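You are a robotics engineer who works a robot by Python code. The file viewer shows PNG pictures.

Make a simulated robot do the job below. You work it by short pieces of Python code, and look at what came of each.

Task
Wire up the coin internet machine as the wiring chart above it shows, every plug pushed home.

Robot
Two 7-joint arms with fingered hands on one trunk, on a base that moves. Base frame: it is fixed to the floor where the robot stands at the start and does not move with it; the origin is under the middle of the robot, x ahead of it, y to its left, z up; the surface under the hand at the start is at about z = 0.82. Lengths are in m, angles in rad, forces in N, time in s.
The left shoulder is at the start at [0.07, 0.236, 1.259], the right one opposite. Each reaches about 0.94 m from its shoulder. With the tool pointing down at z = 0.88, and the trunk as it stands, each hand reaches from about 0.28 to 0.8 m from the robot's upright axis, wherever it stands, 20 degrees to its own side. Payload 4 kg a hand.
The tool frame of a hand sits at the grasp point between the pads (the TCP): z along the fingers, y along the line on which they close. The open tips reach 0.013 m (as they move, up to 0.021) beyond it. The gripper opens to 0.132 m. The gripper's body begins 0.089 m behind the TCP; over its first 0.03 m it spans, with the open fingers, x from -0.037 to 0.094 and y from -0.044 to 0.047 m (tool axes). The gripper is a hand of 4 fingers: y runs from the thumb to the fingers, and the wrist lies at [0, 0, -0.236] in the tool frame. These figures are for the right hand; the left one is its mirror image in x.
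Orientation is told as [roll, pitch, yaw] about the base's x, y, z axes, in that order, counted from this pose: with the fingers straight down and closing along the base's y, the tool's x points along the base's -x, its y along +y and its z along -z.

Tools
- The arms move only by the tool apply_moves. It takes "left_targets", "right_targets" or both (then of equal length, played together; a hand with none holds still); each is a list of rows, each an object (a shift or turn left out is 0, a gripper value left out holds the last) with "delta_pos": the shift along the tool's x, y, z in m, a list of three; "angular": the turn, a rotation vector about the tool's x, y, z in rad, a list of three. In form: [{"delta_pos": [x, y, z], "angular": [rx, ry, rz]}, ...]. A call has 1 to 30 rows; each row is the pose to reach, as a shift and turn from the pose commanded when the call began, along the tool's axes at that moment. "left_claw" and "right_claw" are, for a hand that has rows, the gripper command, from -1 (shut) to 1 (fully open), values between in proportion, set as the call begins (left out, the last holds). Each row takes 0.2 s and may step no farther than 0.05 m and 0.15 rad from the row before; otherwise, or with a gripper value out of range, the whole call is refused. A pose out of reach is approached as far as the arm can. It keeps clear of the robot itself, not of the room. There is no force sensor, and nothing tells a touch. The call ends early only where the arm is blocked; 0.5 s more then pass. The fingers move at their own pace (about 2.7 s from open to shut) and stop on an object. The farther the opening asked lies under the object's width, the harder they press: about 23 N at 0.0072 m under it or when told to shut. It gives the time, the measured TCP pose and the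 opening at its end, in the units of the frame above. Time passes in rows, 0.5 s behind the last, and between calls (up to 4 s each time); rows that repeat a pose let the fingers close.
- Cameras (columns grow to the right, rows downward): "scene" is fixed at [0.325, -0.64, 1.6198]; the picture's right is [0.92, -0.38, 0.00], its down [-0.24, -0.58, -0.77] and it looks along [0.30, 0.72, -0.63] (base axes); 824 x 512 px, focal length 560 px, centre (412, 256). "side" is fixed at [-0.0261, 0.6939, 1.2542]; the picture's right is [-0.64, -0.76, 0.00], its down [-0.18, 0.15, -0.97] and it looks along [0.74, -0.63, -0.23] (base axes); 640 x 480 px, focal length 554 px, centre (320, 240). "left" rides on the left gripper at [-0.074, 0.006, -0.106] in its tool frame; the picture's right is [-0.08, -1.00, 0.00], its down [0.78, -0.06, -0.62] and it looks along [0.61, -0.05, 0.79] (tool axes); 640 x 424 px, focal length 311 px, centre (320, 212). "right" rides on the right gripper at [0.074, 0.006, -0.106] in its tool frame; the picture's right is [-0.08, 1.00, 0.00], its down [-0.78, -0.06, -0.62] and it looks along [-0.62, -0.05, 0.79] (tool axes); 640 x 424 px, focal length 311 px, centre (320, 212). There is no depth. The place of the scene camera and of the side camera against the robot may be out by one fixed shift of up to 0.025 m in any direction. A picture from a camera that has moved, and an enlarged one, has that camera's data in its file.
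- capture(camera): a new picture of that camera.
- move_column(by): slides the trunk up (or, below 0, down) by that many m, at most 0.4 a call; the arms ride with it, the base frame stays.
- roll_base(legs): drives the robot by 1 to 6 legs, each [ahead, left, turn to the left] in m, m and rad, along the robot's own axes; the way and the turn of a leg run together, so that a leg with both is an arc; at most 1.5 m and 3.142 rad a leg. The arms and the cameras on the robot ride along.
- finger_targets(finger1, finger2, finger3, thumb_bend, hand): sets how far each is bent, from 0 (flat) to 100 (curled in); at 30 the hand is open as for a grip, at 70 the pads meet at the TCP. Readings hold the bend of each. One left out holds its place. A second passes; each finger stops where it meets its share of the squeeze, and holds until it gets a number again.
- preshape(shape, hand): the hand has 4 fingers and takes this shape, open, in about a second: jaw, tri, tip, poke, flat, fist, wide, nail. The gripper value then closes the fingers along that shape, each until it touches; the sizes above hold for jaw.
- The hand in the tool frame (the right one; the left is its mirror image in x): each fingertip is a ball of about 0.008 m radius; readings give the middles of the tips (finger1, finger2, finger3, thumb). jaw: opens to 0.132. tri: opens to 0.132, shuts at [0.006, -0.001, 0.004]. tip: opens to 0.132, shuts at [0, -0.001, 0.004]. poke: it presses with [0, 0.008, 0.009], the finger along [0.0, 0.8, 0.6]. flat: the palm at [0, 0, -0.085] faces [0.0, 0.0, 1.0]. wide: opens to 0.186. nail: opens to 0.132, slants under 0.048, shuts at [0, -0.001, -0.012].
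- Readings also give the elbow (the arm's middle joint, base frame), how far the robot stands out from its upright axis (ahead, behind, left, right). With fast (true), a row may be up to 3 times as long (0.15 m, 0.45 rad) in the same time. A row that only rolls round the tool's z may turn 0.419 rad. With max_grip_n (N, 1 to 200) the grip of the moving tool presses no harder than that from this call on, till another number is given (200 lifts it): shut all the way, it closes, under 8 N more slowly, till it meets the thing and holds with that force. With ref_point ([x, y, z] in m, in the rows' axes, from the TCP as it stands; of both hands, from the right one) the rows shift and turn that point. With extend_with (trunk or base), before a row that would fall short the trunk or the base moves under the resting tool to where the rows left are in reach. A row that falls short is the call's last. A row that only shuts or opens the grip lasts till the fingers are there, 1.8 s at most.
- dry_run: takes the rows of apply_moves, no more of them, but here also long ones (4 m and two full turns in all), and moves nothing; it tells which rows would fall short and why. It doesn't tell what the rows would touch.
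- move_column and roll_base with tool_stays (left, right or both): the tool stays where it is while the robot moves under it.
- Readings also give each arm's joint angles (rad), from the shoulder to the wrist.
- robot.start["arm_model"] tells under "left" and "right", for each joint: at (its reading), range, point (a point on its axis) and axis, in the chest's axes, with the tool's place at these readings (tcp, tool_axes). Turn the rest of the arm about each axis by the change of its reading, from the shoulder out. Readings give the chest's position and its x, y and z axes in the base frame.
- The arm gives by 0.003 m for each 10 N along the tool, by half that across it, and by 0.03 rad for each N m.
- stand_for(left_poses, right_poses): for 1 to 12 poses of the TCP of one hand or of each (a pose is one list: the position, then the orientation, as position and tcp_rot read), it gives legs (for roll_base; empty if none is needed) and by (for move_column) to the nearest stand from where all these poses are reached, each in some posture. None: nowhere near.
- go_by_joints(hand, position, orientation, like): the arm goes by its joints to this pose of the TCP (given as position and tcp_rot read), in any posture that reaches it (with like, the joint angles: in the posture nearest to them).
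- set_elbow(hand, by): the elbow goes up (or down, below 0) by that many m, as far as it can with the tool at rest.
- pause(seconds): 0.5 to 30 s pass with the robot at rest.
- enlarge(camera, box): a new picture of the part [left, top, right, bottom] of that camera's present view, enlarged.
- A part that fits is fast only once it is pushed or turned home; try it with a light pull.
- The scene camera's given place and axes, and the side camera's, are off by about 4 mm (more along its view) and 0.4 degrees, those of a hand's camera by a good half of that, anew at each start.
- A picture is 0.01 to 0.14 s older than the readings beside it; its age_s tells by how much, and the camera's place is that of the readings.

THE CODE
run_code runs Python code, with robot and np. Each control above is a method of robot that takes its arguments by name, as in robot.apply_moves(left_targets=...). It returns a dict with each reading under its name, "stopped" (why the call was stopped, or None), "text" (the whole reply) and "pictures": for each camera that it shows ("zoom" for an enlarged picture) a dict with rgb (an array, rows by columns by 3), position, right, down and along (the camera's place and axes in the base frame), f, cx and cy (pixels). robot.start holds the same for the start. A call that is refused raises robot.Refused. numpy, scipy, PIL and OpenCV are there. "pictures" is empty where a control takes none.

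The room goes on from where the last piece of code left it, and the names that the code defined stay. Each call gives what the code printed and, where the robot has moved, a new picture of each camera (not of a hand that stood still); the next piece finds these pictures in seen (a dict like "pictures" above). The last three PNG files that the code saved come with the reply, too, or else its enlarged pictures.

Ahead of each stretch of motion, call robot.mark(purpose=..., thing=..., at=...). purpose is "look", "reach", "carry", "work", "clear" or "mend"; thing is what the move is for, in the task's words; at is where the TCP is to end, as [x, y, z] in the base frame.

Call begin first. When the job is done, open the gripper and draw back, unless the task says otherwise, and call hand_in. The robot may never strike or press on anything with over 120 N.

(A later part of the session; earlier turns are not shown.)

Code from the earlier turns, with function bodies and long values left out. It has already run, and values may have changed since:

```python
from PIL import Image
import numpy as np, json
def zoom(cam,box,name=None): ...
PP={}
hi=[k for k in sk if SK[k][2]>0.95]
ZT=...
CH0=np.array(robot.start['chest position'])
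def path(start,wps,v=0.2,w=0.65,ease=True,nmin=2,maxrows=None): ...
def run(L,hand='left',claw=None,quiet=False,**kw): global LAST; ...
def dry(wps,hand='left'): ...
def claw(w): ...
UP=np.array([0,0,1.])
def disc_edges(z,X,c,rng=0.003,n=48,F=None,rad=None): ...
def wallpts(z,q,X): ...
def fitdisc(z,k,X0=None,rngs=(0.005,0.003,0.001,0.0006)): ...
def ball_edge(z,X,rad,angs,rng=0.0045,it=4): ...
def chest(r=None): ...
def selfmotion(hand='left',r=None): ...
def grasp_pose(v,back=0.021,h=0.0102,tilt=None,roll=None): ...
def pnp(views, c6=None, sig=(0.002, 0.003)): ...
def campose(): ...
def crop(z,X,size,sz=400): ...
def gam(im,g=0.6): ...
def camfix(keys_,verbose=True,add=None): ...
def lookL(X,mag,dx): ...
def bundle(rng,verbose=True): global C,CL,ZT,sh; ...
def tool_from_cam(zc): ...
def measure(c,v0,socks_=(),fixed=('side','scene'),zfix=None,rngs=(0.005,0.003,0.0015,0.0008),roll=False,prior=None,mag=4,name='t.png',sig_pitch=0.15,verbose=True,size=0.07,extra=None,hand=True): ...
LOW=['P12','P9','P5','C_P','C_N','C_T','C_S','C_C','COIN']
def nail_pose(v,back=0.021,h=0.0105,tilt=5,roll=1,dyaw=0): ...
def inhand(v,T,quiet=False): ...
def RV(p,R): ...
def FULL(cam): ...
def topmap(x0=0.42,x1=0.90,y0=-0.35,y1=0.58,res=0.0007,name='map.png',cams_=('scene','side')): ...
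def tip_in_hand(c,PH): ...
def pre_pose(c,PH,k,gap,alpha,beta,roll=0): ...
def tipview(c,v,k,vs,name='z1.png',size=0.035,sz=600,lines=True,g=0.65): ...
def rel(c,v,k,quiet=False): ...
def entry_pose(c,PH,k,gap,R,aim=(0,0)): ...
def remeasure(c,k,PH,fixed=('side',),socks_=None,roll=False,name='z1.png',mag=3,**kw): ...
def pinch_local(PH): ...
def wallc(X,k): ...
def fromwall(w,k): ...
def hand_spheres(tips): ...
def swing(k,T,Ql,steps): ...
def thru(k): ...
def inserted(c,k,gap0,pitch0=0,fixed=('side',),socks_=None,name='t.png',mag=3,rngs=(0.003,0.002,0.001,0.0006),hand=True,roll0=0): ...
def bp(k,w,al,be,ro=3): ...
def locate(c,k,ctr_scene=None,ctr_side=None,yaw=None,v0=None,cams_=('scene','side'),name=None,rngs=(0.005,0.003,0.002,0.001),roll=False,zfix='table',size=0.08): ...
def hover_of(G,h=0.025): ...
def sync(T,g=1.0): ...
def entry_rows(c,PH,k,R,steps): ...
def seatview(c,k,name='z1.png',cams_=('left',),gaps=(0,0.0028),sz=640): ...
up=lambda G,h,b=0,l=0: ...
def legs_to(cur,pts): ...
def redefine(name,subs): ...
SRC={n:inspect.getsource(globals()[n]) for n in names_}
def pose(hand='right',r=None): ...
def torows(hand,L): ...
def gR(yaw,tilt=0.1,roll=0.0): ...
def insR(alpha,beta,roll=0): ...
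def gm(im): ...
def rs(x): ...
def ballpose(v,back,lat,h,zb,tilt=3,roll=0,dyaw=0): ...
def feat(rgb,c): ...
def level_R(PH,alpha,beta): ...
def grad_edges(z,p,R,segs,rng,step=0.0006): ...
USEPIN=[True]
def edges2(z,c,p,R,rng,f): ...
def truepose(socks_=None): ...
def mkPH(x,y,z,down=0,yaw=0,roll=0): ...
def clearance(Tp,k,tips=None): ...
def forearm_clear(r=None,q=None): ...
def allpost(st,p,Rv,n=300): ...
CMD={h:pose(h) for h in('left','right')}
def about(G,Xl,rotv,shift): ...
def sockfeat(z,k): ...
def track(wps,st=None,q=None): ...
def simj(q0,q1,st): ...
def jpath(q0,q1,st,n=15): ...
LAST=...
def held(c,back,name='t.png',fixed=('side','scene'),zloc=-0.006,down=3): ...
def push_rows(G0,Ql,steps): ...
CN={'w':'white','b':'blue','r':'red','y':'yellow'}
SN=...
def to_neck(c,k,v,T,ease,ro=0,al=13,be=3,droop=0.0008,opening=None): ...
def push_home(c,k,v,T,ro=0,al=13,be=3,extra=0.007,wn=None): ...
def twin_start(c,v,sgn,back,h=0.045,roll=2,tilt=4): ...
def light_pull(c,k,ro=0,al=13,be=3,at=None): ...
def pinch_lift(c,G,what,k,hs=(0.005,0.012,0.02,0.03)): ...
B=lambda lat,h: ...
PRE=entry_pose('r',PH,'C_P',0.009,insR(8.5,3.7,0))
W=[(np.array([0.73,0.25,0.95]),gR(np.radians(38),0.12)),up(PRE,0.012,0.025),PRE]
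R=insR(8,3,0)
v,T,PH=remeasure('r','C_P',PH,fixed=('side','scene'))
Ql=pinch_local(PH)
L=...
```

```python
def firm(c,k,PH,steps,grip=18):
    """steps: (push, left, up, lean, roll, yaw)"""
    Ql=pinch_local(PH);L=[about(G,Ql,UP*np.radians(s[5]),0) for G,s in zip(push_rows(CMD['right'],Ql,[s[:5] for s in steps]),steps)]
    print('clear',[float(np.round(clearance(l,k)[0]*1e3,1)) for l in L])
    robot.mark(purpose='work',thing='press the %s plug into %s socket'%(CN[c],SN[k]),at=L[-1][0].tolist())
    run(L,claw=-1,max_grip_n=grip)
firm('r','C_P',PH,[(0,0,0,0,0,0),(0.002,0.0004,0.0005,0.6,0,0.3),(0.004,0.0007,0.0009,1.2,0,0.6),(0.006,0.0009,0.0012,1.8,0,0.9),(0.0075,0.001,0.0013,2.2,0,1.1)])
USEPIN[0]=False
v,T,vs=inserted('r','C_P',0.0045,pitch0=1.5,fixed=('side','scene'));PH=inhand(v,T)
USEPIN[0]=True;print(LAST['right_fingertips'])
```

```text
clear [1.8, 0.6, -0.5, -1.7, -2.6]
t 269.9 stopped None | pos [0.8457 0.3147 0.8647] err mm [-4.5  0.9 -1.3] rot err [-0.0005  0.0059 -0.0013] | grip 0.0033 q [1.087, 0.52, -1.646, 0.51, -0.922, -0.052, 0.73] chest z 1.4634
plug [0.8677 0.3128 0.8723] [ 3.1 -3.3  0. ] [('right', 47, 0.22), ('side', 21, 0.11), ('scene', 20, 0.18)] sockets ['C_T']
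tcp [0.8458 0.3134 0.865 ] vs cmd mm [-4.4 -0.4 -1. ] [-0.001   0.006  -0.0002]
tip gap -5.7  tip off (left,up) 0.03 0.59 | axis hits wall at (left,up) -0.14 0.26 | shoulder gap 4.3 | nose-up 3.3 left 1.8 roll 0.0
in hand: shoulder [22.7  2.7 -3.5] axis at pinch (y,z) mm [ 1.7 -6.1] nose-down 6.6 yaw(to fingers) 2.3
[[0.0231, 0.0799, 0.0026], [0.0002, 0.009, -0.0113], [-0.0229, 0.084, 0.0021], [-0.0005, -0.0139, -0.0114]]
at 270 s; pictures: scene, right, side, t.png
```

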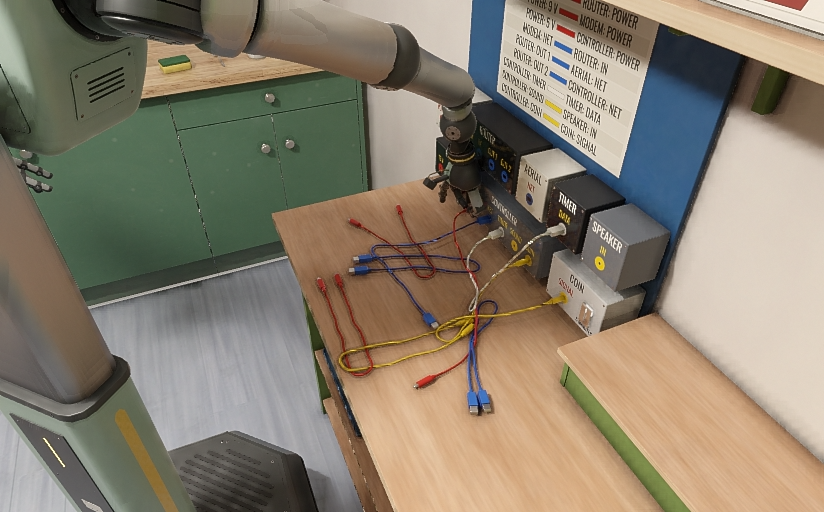

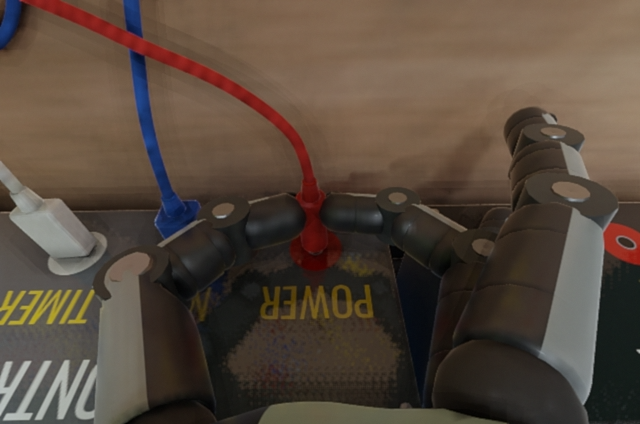

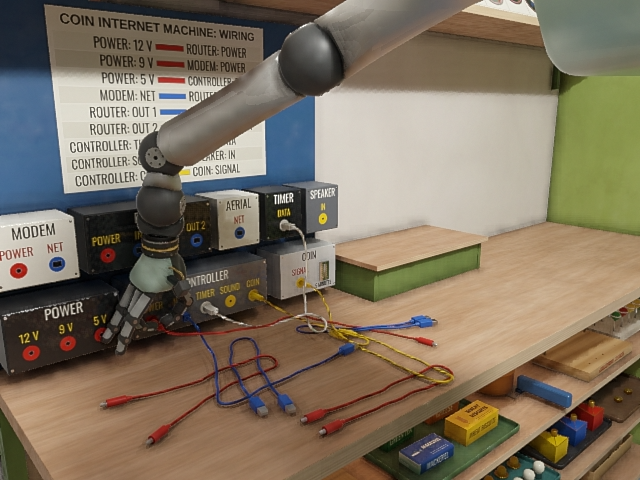

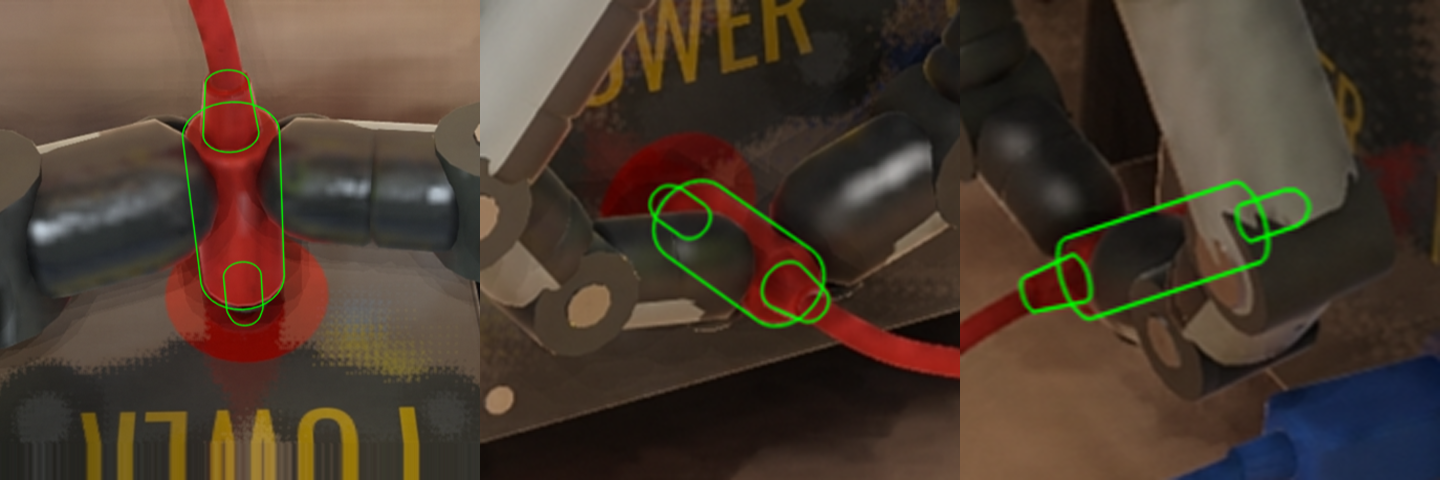

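```python
v,T=to_neck('r','C_P',v,T,0.004,opening=0.019)
```

```text
t 274.2 stopped None | pos [0.8341 0.314  0.859 ] err mm [-0.9  1.3  0.9] rot err [-0.0031  0.0027  0.0025] | grip 0.0178 q [1.058, 0.616, -1.616, 0.742, -0.881, -0.199, 0.831] chest z 1.4642
plug [0.868  0.3128 0.872 ] [ 3.5 -2.2  0. ] [('right', 60, 0.13), ('side', 30, 0.07), ('scene', 12, 0.29)] sockets ['C_P']
tcp [0.8337 0.3121 0.8601] vs cmd mm [-1.3 -0.7  2. ] [-0.0033  0.0028  0.0022]
tip gap -6.0  tip off (left,up) 0.07 0.11 | axis hits wall at (left,up) -0.16 -0.12 | shoulder gap 4.0 | nose-up 2.2 left 2.2 roll 0.0
in hand: shoulder [36.  2. -4.] axis at pinch (y,z) mm [  1.4 -10.8] nose-down 10.6 yaw(to fingers) 0.9
ball line [-40.8  -2.   -0.8] neck [-38.7  -1.6  -1.6]
at 274 s; pictures: scene, right, side, t.png
```

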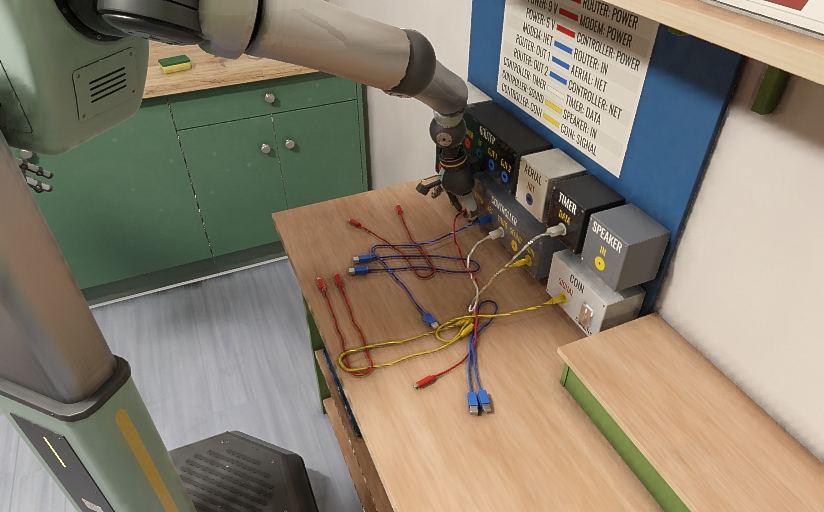

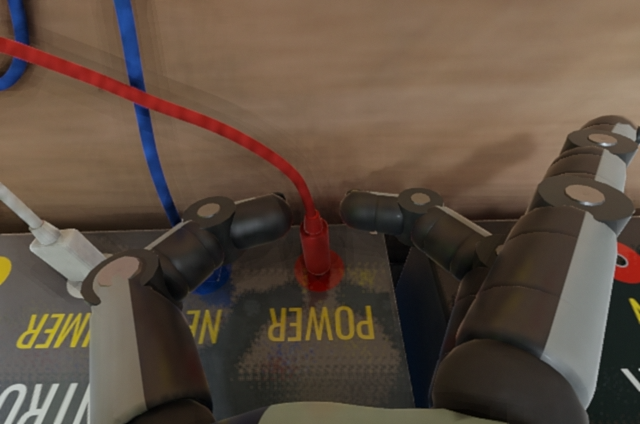

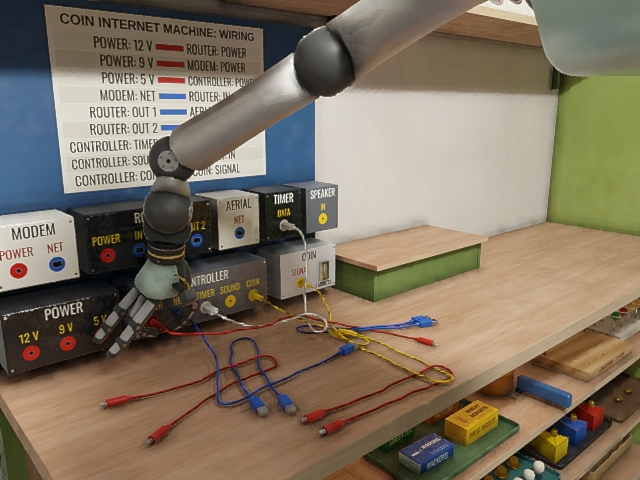

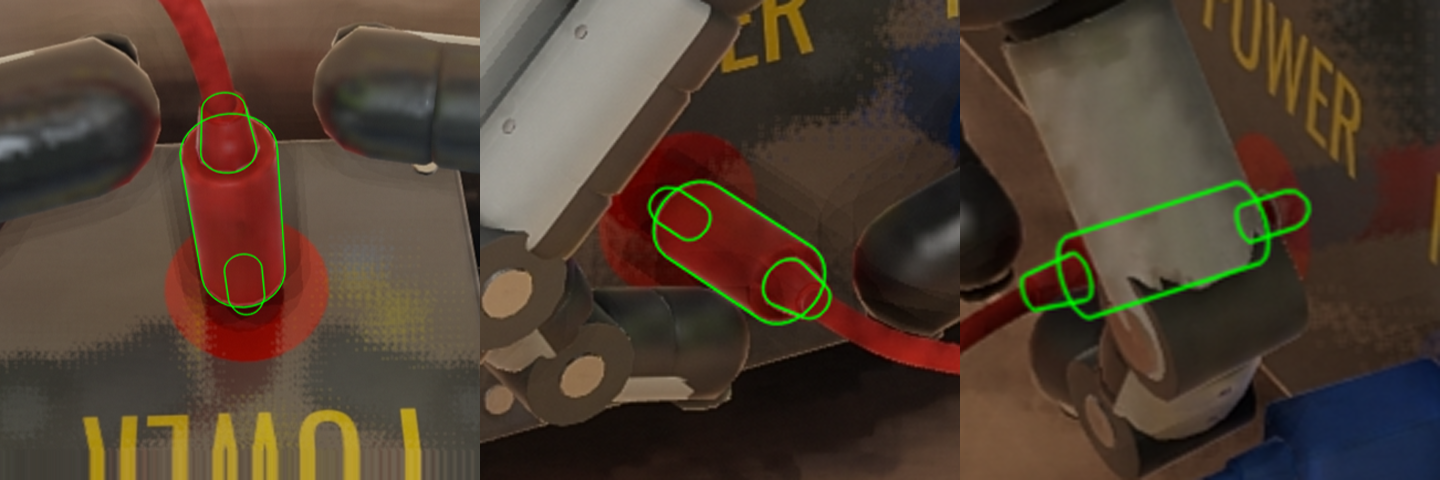

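```python
T=push_home('r','C_P',v,T,extra=0.0075)
```

```text
t 276.7 stopped None | pos [0.8405 0.3155 0.8586] err mm [-6.8  1.1 -1.8] rot err [0.0016 0.004  0.0036] | grip 0.0016 q [1.058, 0.576, -1.62, 0.648, -0.871, -0.157, 0.792] chest z 1.4633
right C_P (array([-0.,  0., -0.]), 59, 0.07)
ball line [-33.2  -0.5  -3.1] [[0.0228, 0.0816, 0.0014], [-0.0001, 0.0053, -0.012], [-0.0229, 0.0829, 0.0021], [0.0002, -0.0107, -0.0125]]
at 277 s; pictures: scene, right, side, a.png
```

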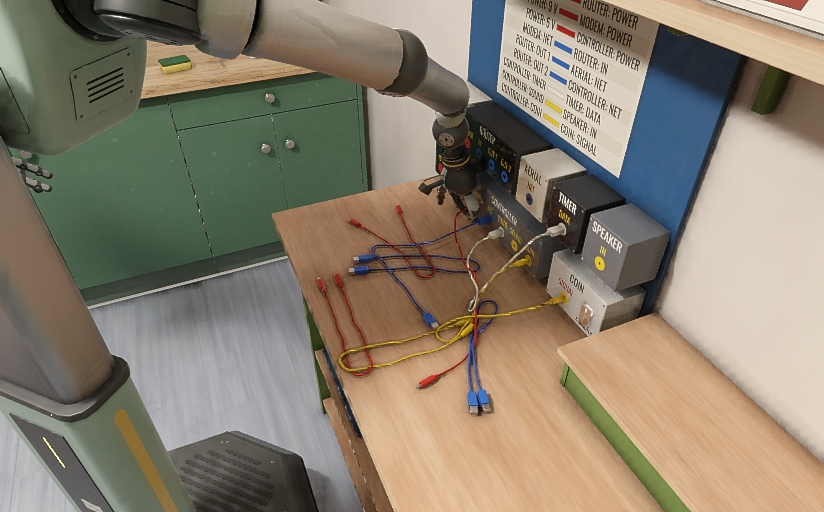

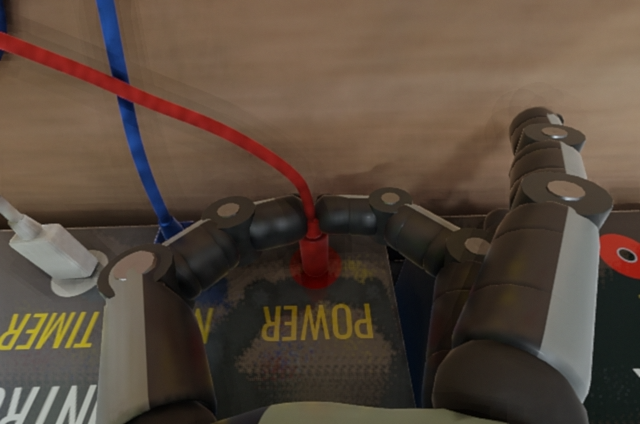

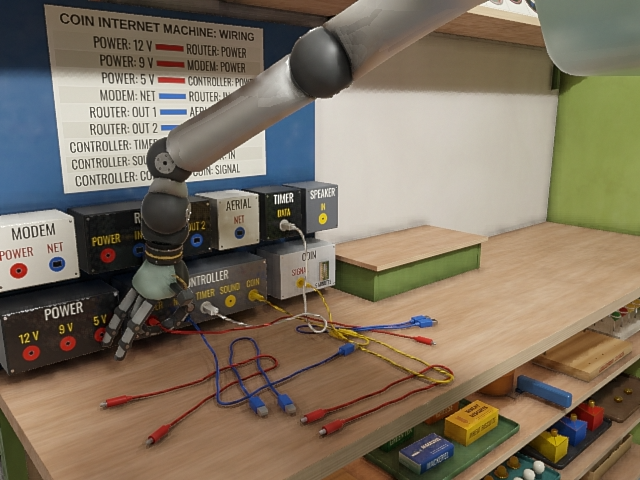

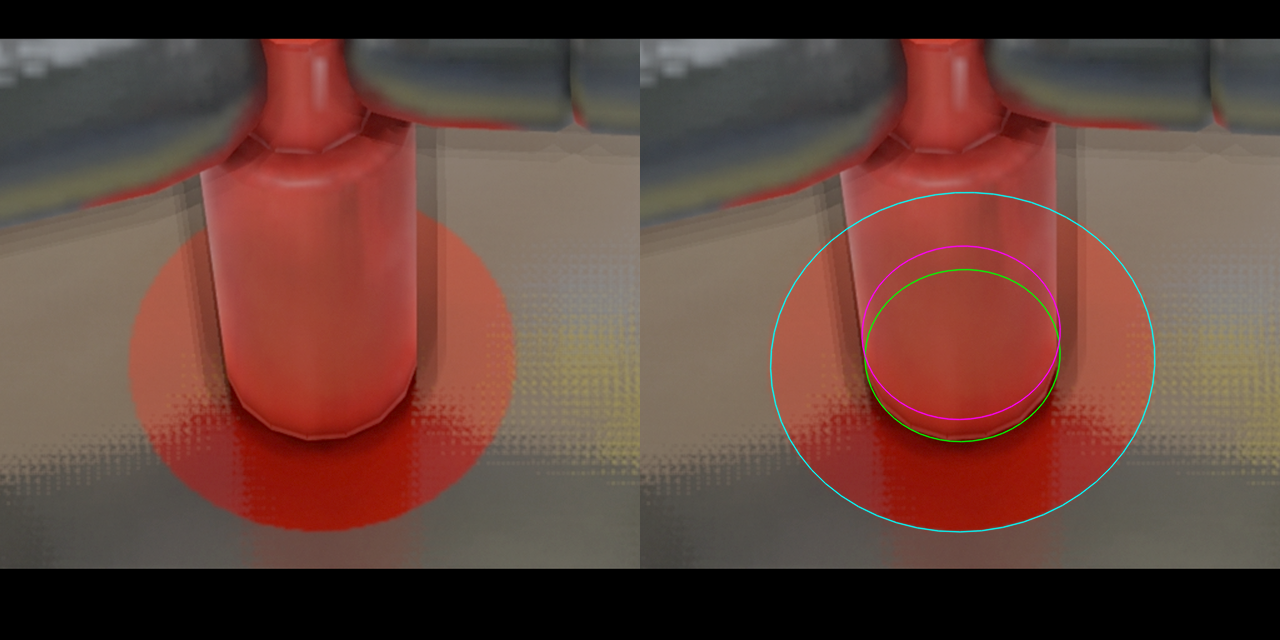

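```python
G0=light_pull('r','C_P',at=-0.0348);print(np.round((pose('right')[0]-CMD['right'][0])*1e3,1))
seatview('r','C_P','a.png',cams_=('right',),sz=400)
topmap(0.42,0.90,-0.30,0.30,0.0005)
im=locate('r','R3b',ctr_scene=(428,381),yaw=195,name='b.png')
```

```text
[ 0.1 -0.4 -0.8]
right C_P (array([ 0.,  0., -0.]), 59, 0.07)
R3b [ 0.5576 -0.0857  0.8254] [193.1  -0.2  -0. ] [(66, 0.05), (65, 0.2)]
at 278 s; pictures: scene, side, a.png, map.png, b.png
```

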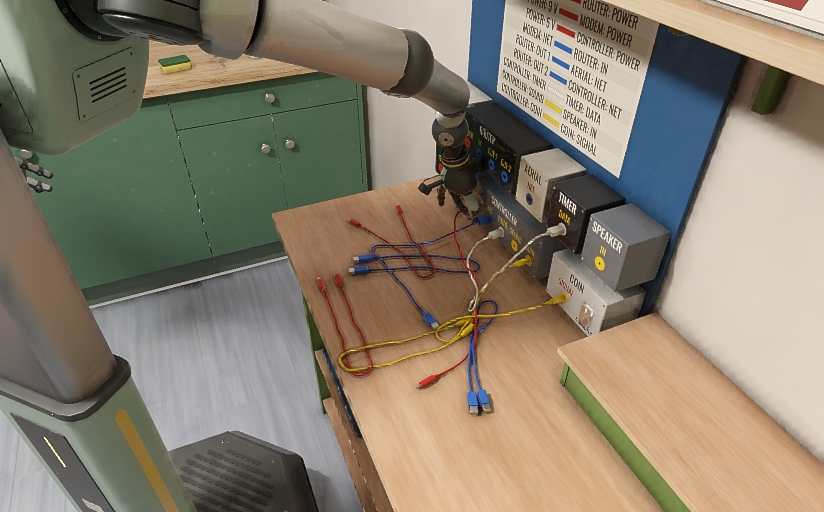

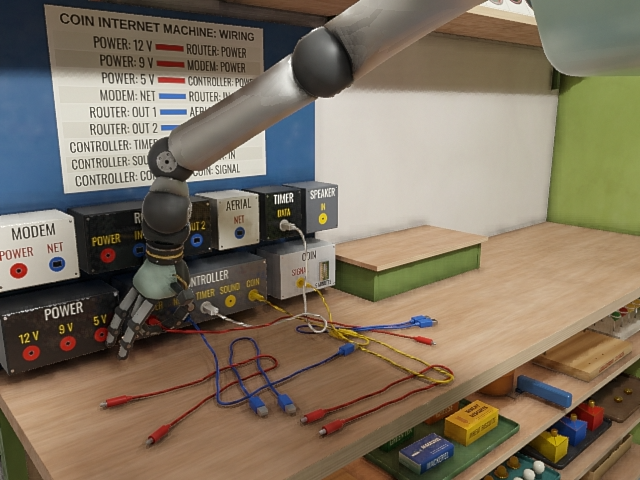

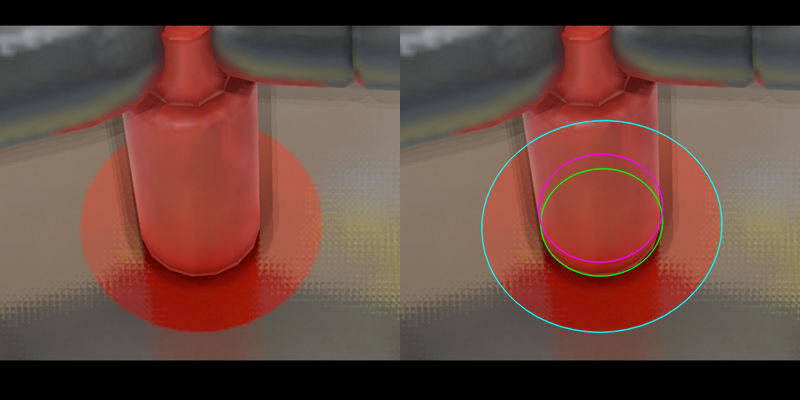

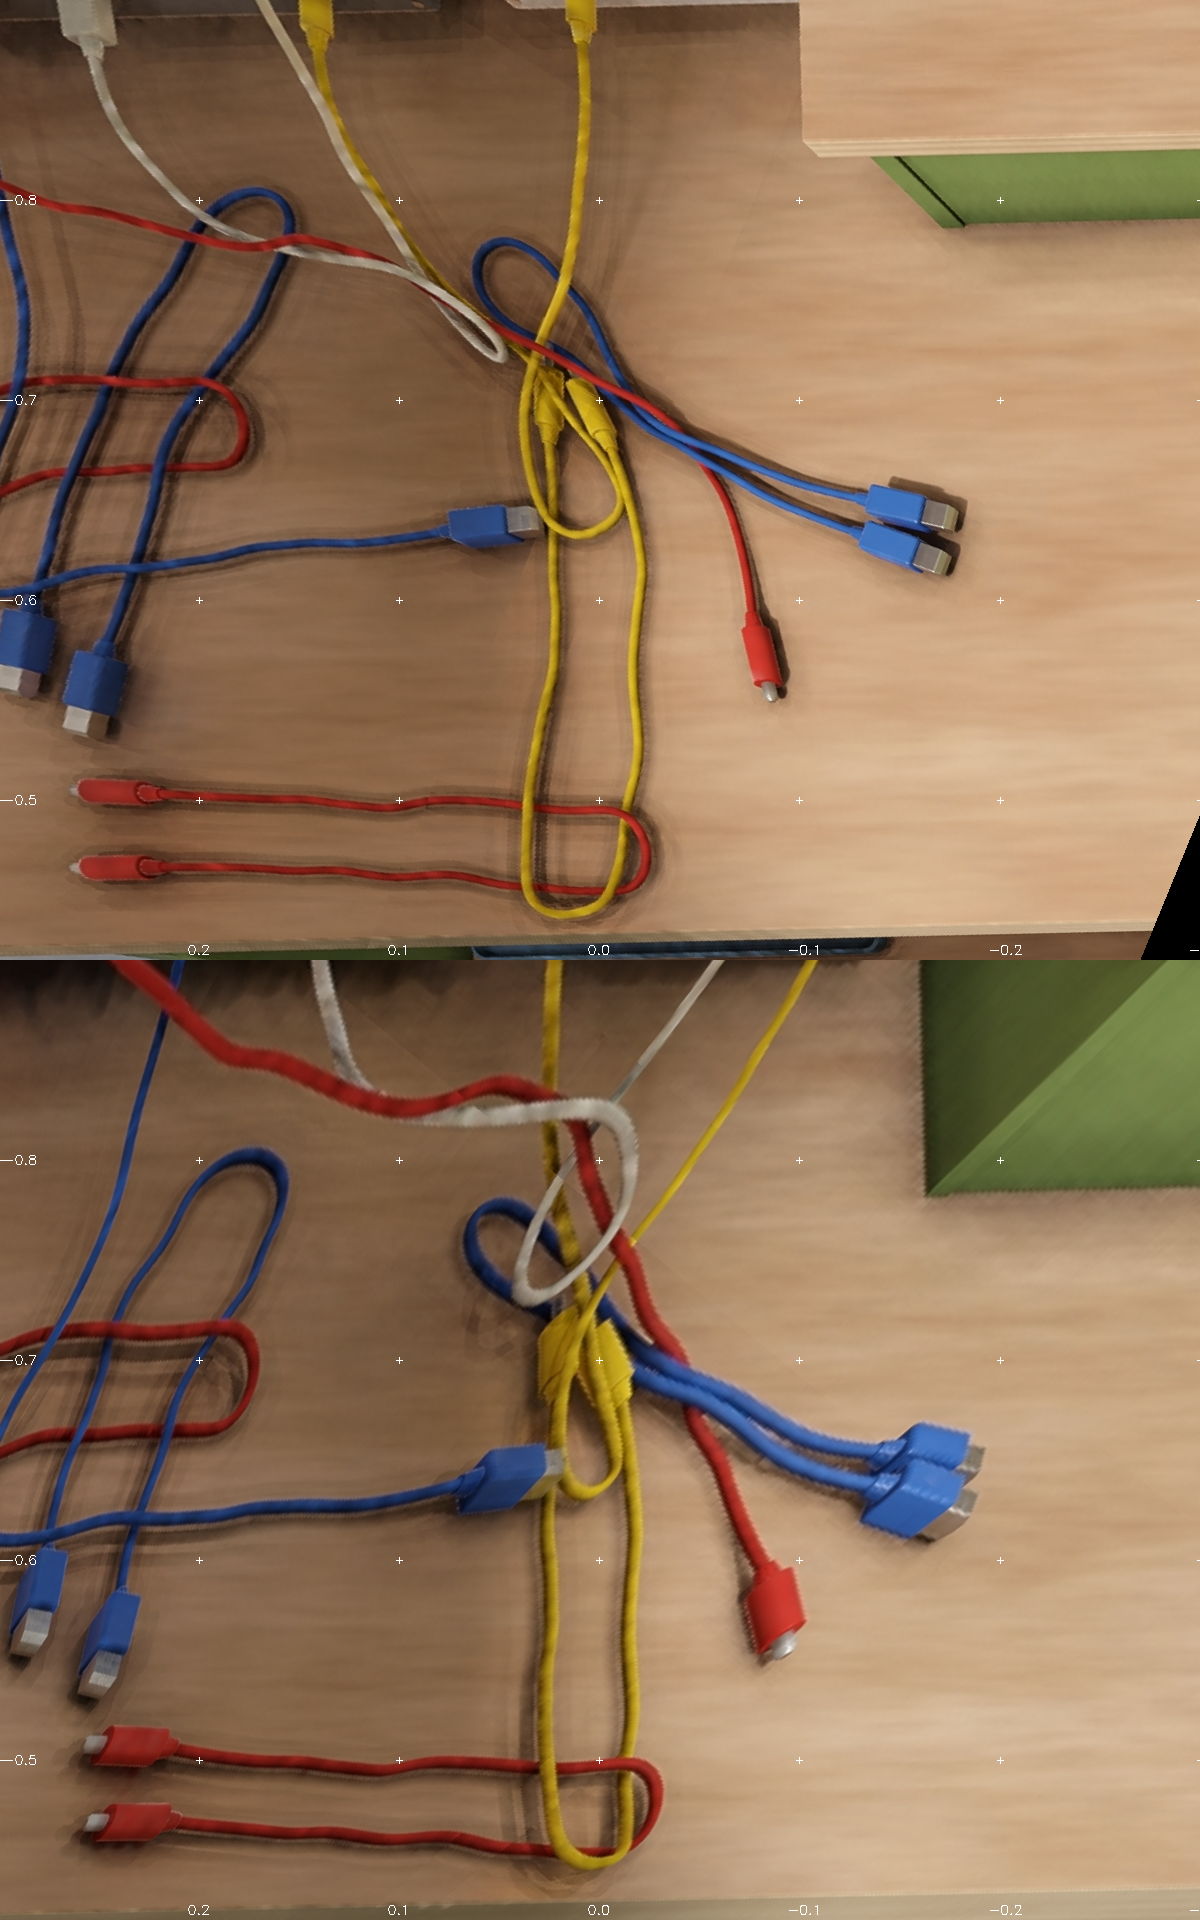

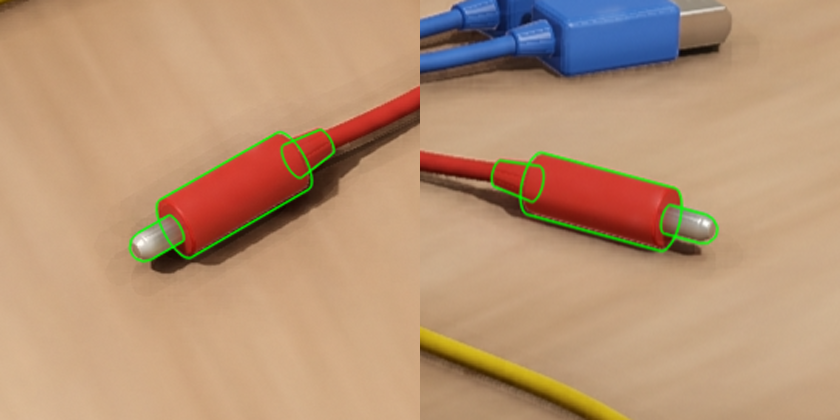

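```python
v=PP['R3b'].copy()
Hv=ballpose(v,0.0228,0,0.035,-0.012,tilt=4.5,roll=4,dyaw=-4)
W=[up(G0,0.022,0.012),(np.array([0.75,0.27,0.95]),gR(np.radians(35),0.12)),(np.array([0.64,0.10,0.98]),gR(np.radians(115),0.08)),up(Hv,0.10)]
print(dry(W,'right')[:50]);print(CH0)
st=[*LAST['robot x, y, heading'],0.10]
for nm,G in (('R3b',Hv),('P5',bp('P5',[-0.026,0,0],8,3,0)),('RT_O1',bp('RT_O1',[-0.026,0,0],4,3,0)),('SPK',bp('SPK',[-0.03,0,0],4,3,8))):
    for hgt in(0.10,0.05):
        st[3]=hgt;Q,m,cl,el=allpost(np.array(st),*G);s=(Q[:,0]>0)&(Q[:,2]<0)
        i=np.argsort(-m*s)[:1];print(nm,hgt,len(Q),s.sum(),np.round(Q[i],2),m[i].round(2),cl[i].round(3),el[i].round(2),cl[s].min().round(3) if s.any() else None)
a=zoom('scene',[440,270,520,340]);b_=zoom('side',[285,300,365,360])
Image.fromarray(a['rgb']).save('a.png');Image.fromarray(b_['rgb']).save('b.png')
```

```text
every row is in reach
right fingertips at the last
[0.0041 0.0007 1.2578]
R3b 0.1 141 45 [[ 1.18  1.8  -2.06  2.01 -0.84 -0.25 -2.39]] [0.5] [0.238] [[ 0.51 -0.23  1.36]] 0.183
R3b 0.05 124 39 [[ 1.28  1.92 -1.96  2.11 -1.04 -0.23 -2.38]] [0.4] [0.279] [[ 0.48 -0.25  1.32]] 0.198
P5 0.1 151 77 [[ 0.85  0.3  -0.07  0.63 -0.74 -1.31 -0.28]] [0.6] [0.318] [[0.56 0.18 1.16]] 0.203
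P5 0.05 151 68 [[ 0.9   0.31 -0.02  0.68 -1.01 -1.41 -0.06]] [0.46] [0.335] [[0.57 0.18 1.13]] 0.196
RT_O1 0.1 90 25 [[ 1.78  0.84 -2.19  1.18 -1.16  0.24  1.09]] [0.3] [0.09] [[0.65 0.06 1.39]] 0.074
RT_O1 0.05 70 23 [[ 1.86  0.85 -2.14  1.2  -1.28  0.24  1.06]] [0.19] [0.111] [[0.65 0.06 1.36]] 0.09
SPK 0.1 146 41 [[ 0.02  1.79 -0.6   1.29 -0.92  0.46  0.53]] [0.54] [0.101] [[ 0.56 -0.17  1.42]] 0.101
SPK 0.05 114 29 [[ 0.04  1.91 -0.62  1.34 -0.92  0.54  0.57]] [0.54] [0.11] [[ 0.56 -0.17  1.41]] 0.11
at 278 s; pictures: scene, side, a.png, b.png
```

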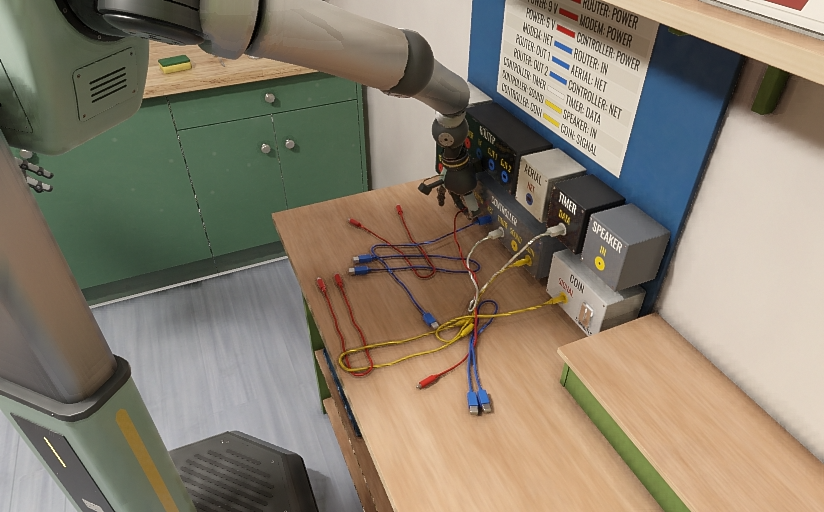

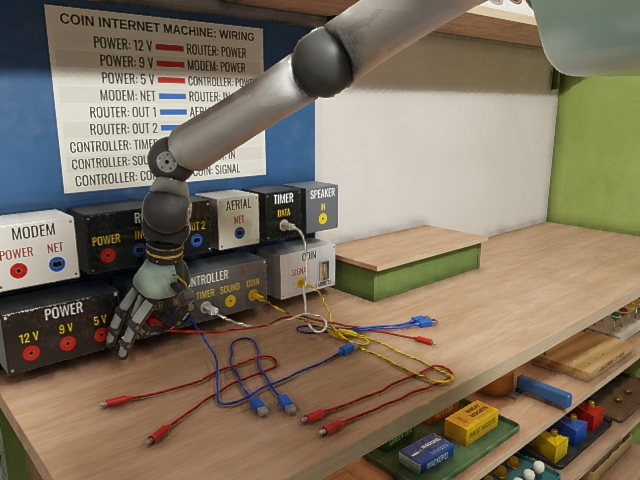

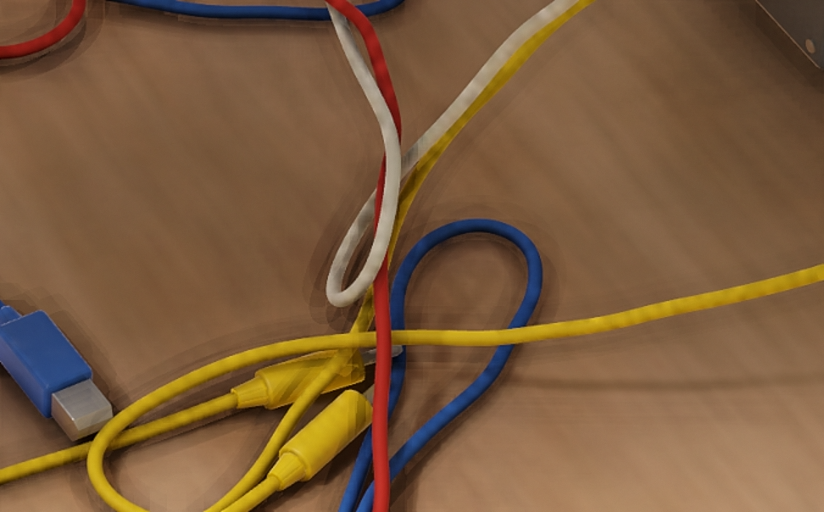

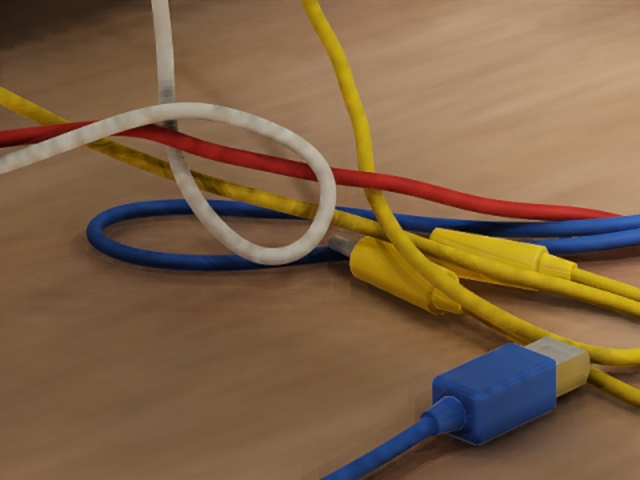

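```python
robot.mark(purpose='clear',thing='red plug in CONTROLLER POWER socket',at=W[0][0].tolist())
run([G0]*3,claw=claw(0.024),max_grip_n=200,quiet=True)
robot.mark(purpose='reach',thing='second plug of the red lead',at=Hv[0].tolist())
run(path(G0,W,v=0.18,w=0.7))
LAST=robot.move_column(by=-0.10);CMD={h:pose(h) for h in('left','right')};print(LAST['stopped'],LAST['chest position'],LAST['left_position'],pose('right')[0]-Hv[0])
print(LAST['right_fingertips'],LAST['right_bend'])
v,T,vs=measure('r',v,LOW+hi,zfix=ZT+0.0057,mag=3)
```

```text
t 285.6 stopped None | pos [ 0.5792 -0.0808  0.9395] err mm [-0.   1.6 -3.7] rot err [ 0.005   0.0004 -0.0004] | grip 0.0253 q [0.991, 1.772, -1.927, 2.004, -0.764, -0.23, -2.382] chest z 1.4599
None [0.0841, 0.169, 1.3632] [-0.157, 0.7254, 0.8127] [-0.0003  0.0021 -0.0039]
[[0.0231, 0.1028, -0.0123], [-0.0003, 0.0205, -0.0107], [-0.0235, 0.1027, -0.0134], [-0.0002, -0.022, -0.012]] [1.0, 68.0, 1.0, 52.0]
plug [ 0.5579 -0.0858  0.8254] [193.1  -0.1  -0. ] [('right', 102, 0.22), ('side', 63, 0.14), ('scene', 56, 0.06)] sockets []
tcp [ 0.5805 -0.0811  0.8402] vs cmd mm [ 1.6 -0.8  0.9] [-0.0004  0.0005  0.0016]
at 287 s; pictures: scene, right, left, side, t.png
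```

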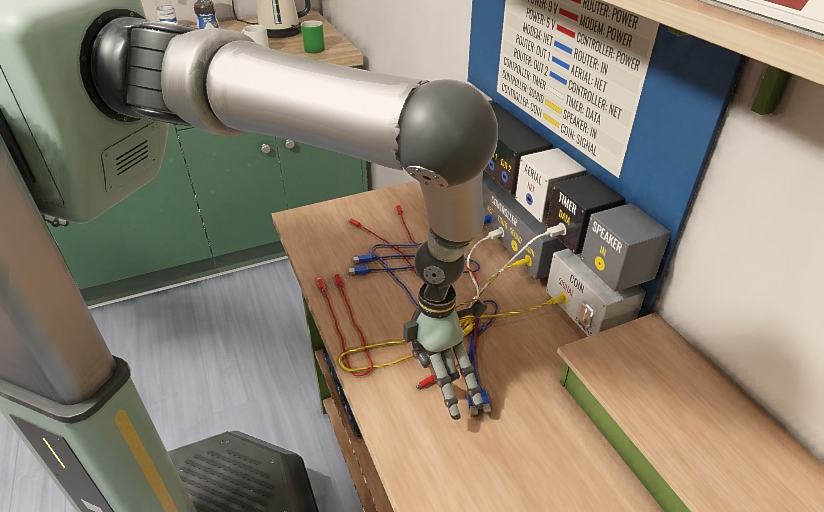

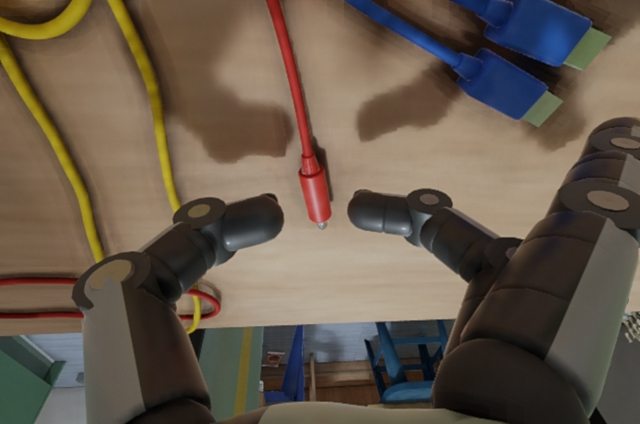

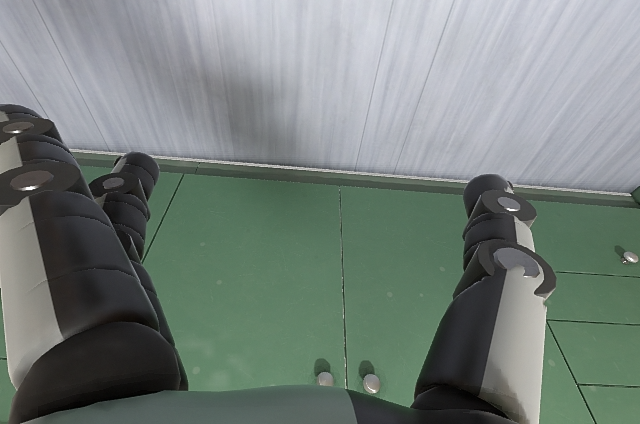

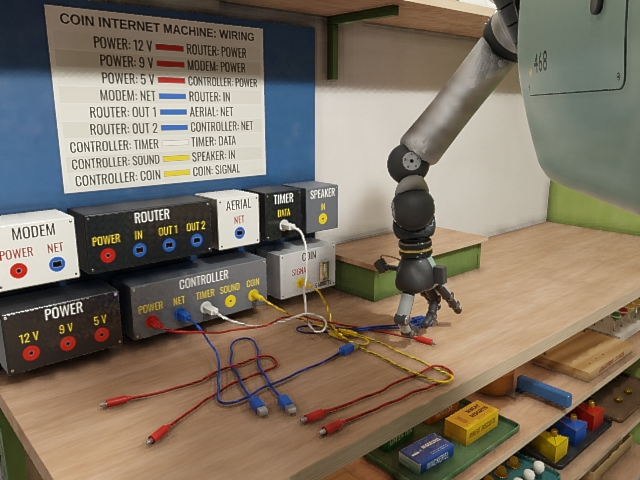

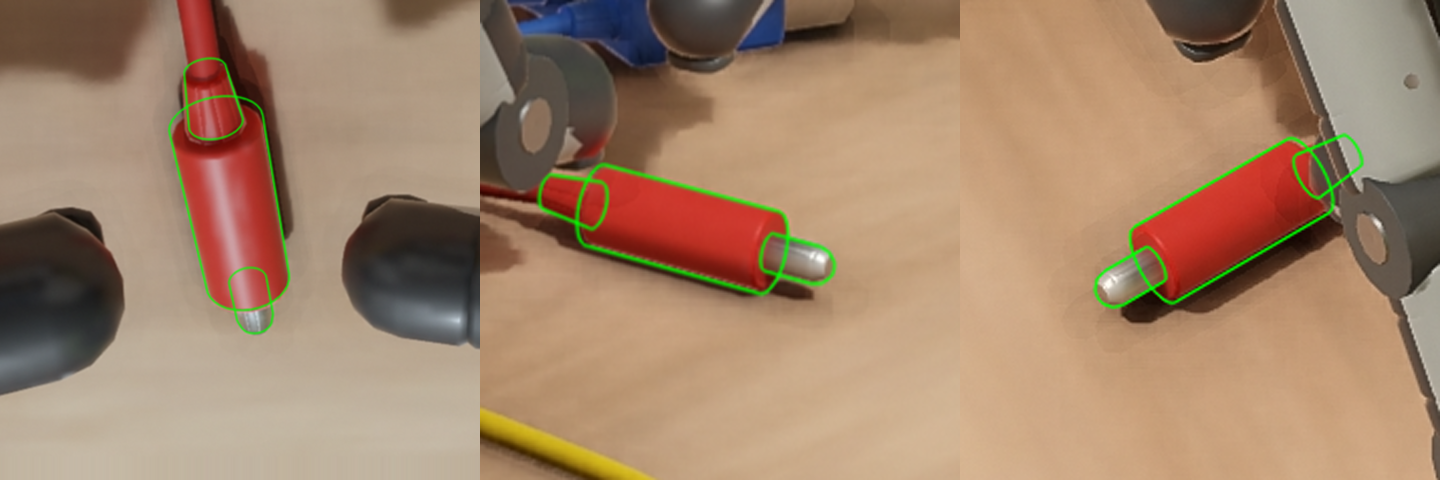

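```python
sync(T,0.7)
G=ballpose(v,0.0228,0,0.0125,-0.012,tilt=4.5,roll=3,dyaw=-3)
run(path(CMD['right'],[G],v=0.05,nmin=3))
v,T,vs=measure('r',v,LOW+hi,zfix=ZT+0.0057,mag=3,name=None);inhand(v,T);
```

```text
t 289.1 stopped None | pos [ 0.5791 -0.0823  0.8227] err mm [-0.3  0.1  2. ] rot err [-0.0056 -0.0054 -0.0097] | grip 0.0253 q [1.047, 1.73, -2.037, 1.953, -0.7, -0.232, -2.41] chest z 1.3631
plug [ 0.5577 -0.0859  0.8254] [193.    0.4  -0. ] [('right', 94, 0.21), ('side', 49, 0.22), ('scene', 50, 0.1)] sockets []
tcp [ 0.5801 -0.083   0.8226] vs cmd mm [ 0.7 -0.6  1.9] [-0.0058 -0.0045 -0.0078]
in hand: shoulder [22.8  0.7 -1.2] axis at pinch (y,z) mm [ 2.1 -3.1] nose-down 4.9 yaw(to fingers) -3.3
at 290 s; pictures: scene, right, side, 2089_zoom.png, 2090_zoom.png, 2091_zoom.png
```

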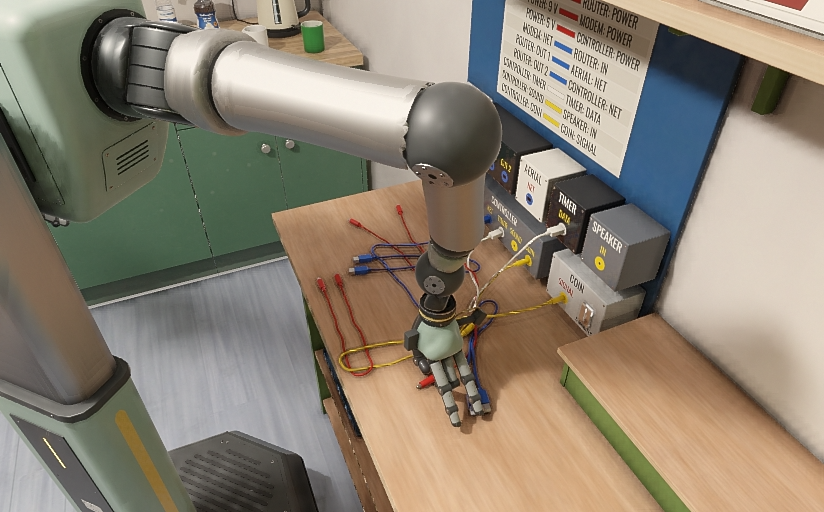

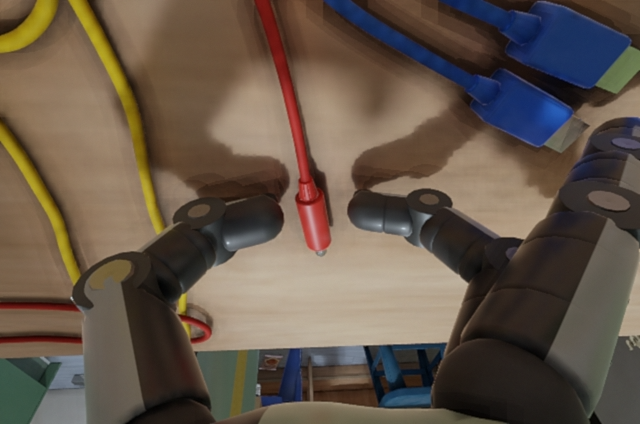

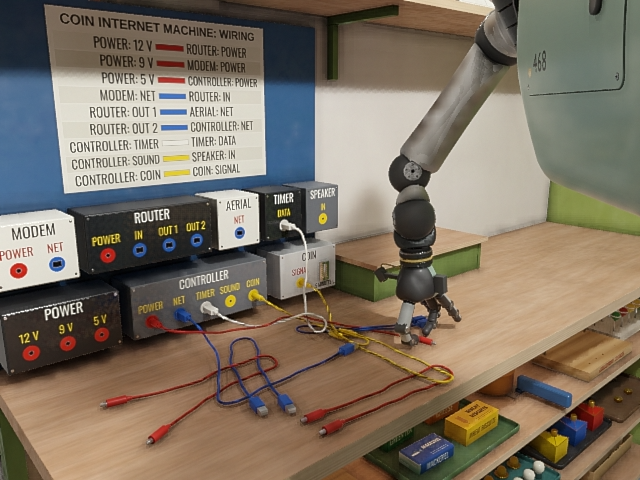

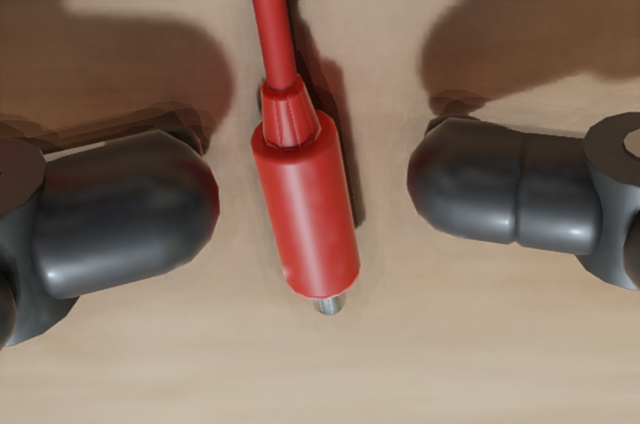

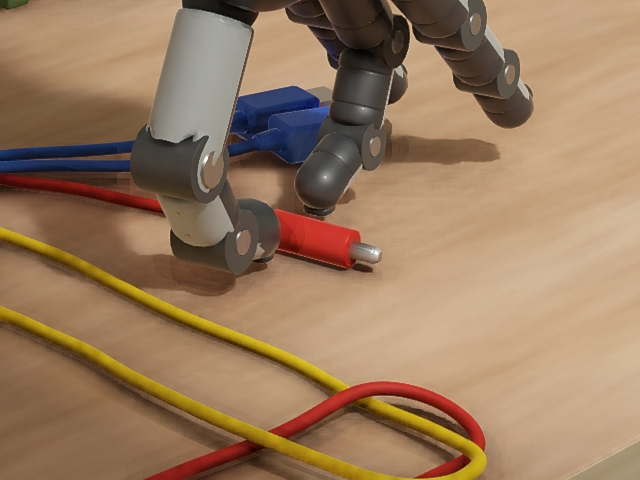

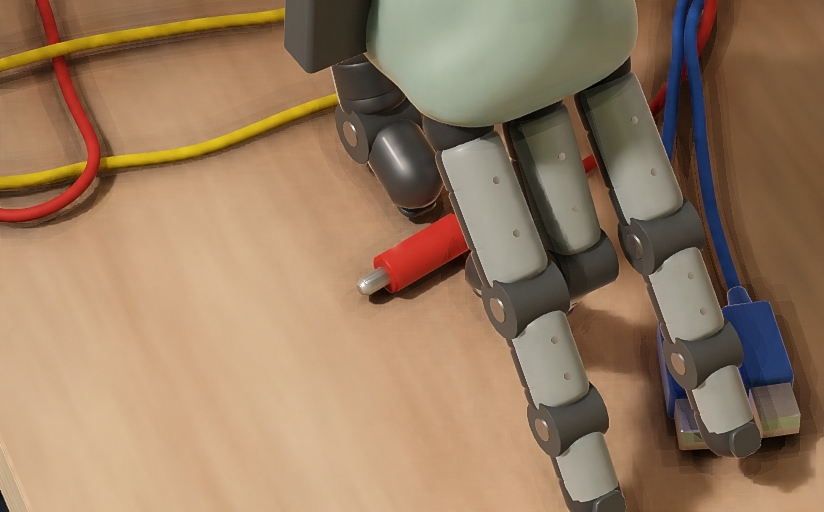

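```python
sync(T,0.8)
G=ballpose(v,0.0240,0,0.0094,-0.012,tilt=4.5,roll=2,dyaw=-2)
run([G],quiet=True)
pinch_lift('r',G,'second plug of the red lead','P5')
v,T,PH=held('r',0.024)
```

```text
t 293.5 stopped None | pos [ 0.5793 -0.082   0.8471] err mm [-1.1  0.1 -0.4] rot err [0.0005 0.0027 0.0046] | grip 0.0062 q [1.051, 1.806, -1.969, 2.005, -0.764, -0.201, -2.454] chest z 1.3631
[[0.0224, 0.0918, -0.0034], [0.0001, 0.009, -0.0106], [-0.0233, 0.0818, 0.0017], [-0.0002, -0.0152, -0.0116]] [12.0, 74.0, 22.0, 57.0]
plug [ 0.5566 -0.0862  0.8561] [-166.2   -1.1   -0. ] [('right', 96, 0.22), ('side', 37, 0.2), ('scene', 44, 0.18)] sockets []
tcp [ 0.5806 -0.0825  0.8489] vs cmd mm [ 0.2 -0.5  1.3] [-0.0005  0.0026  0.005 ]
in hand: shoulder [24.8  0.9 -5.2] axis at pinch (y,z) mm [ 2.  -6.8] nose-down 3.6 yaw(to fingers) -2.6
at 293 s; pictures: scene, right, side, t.png
```

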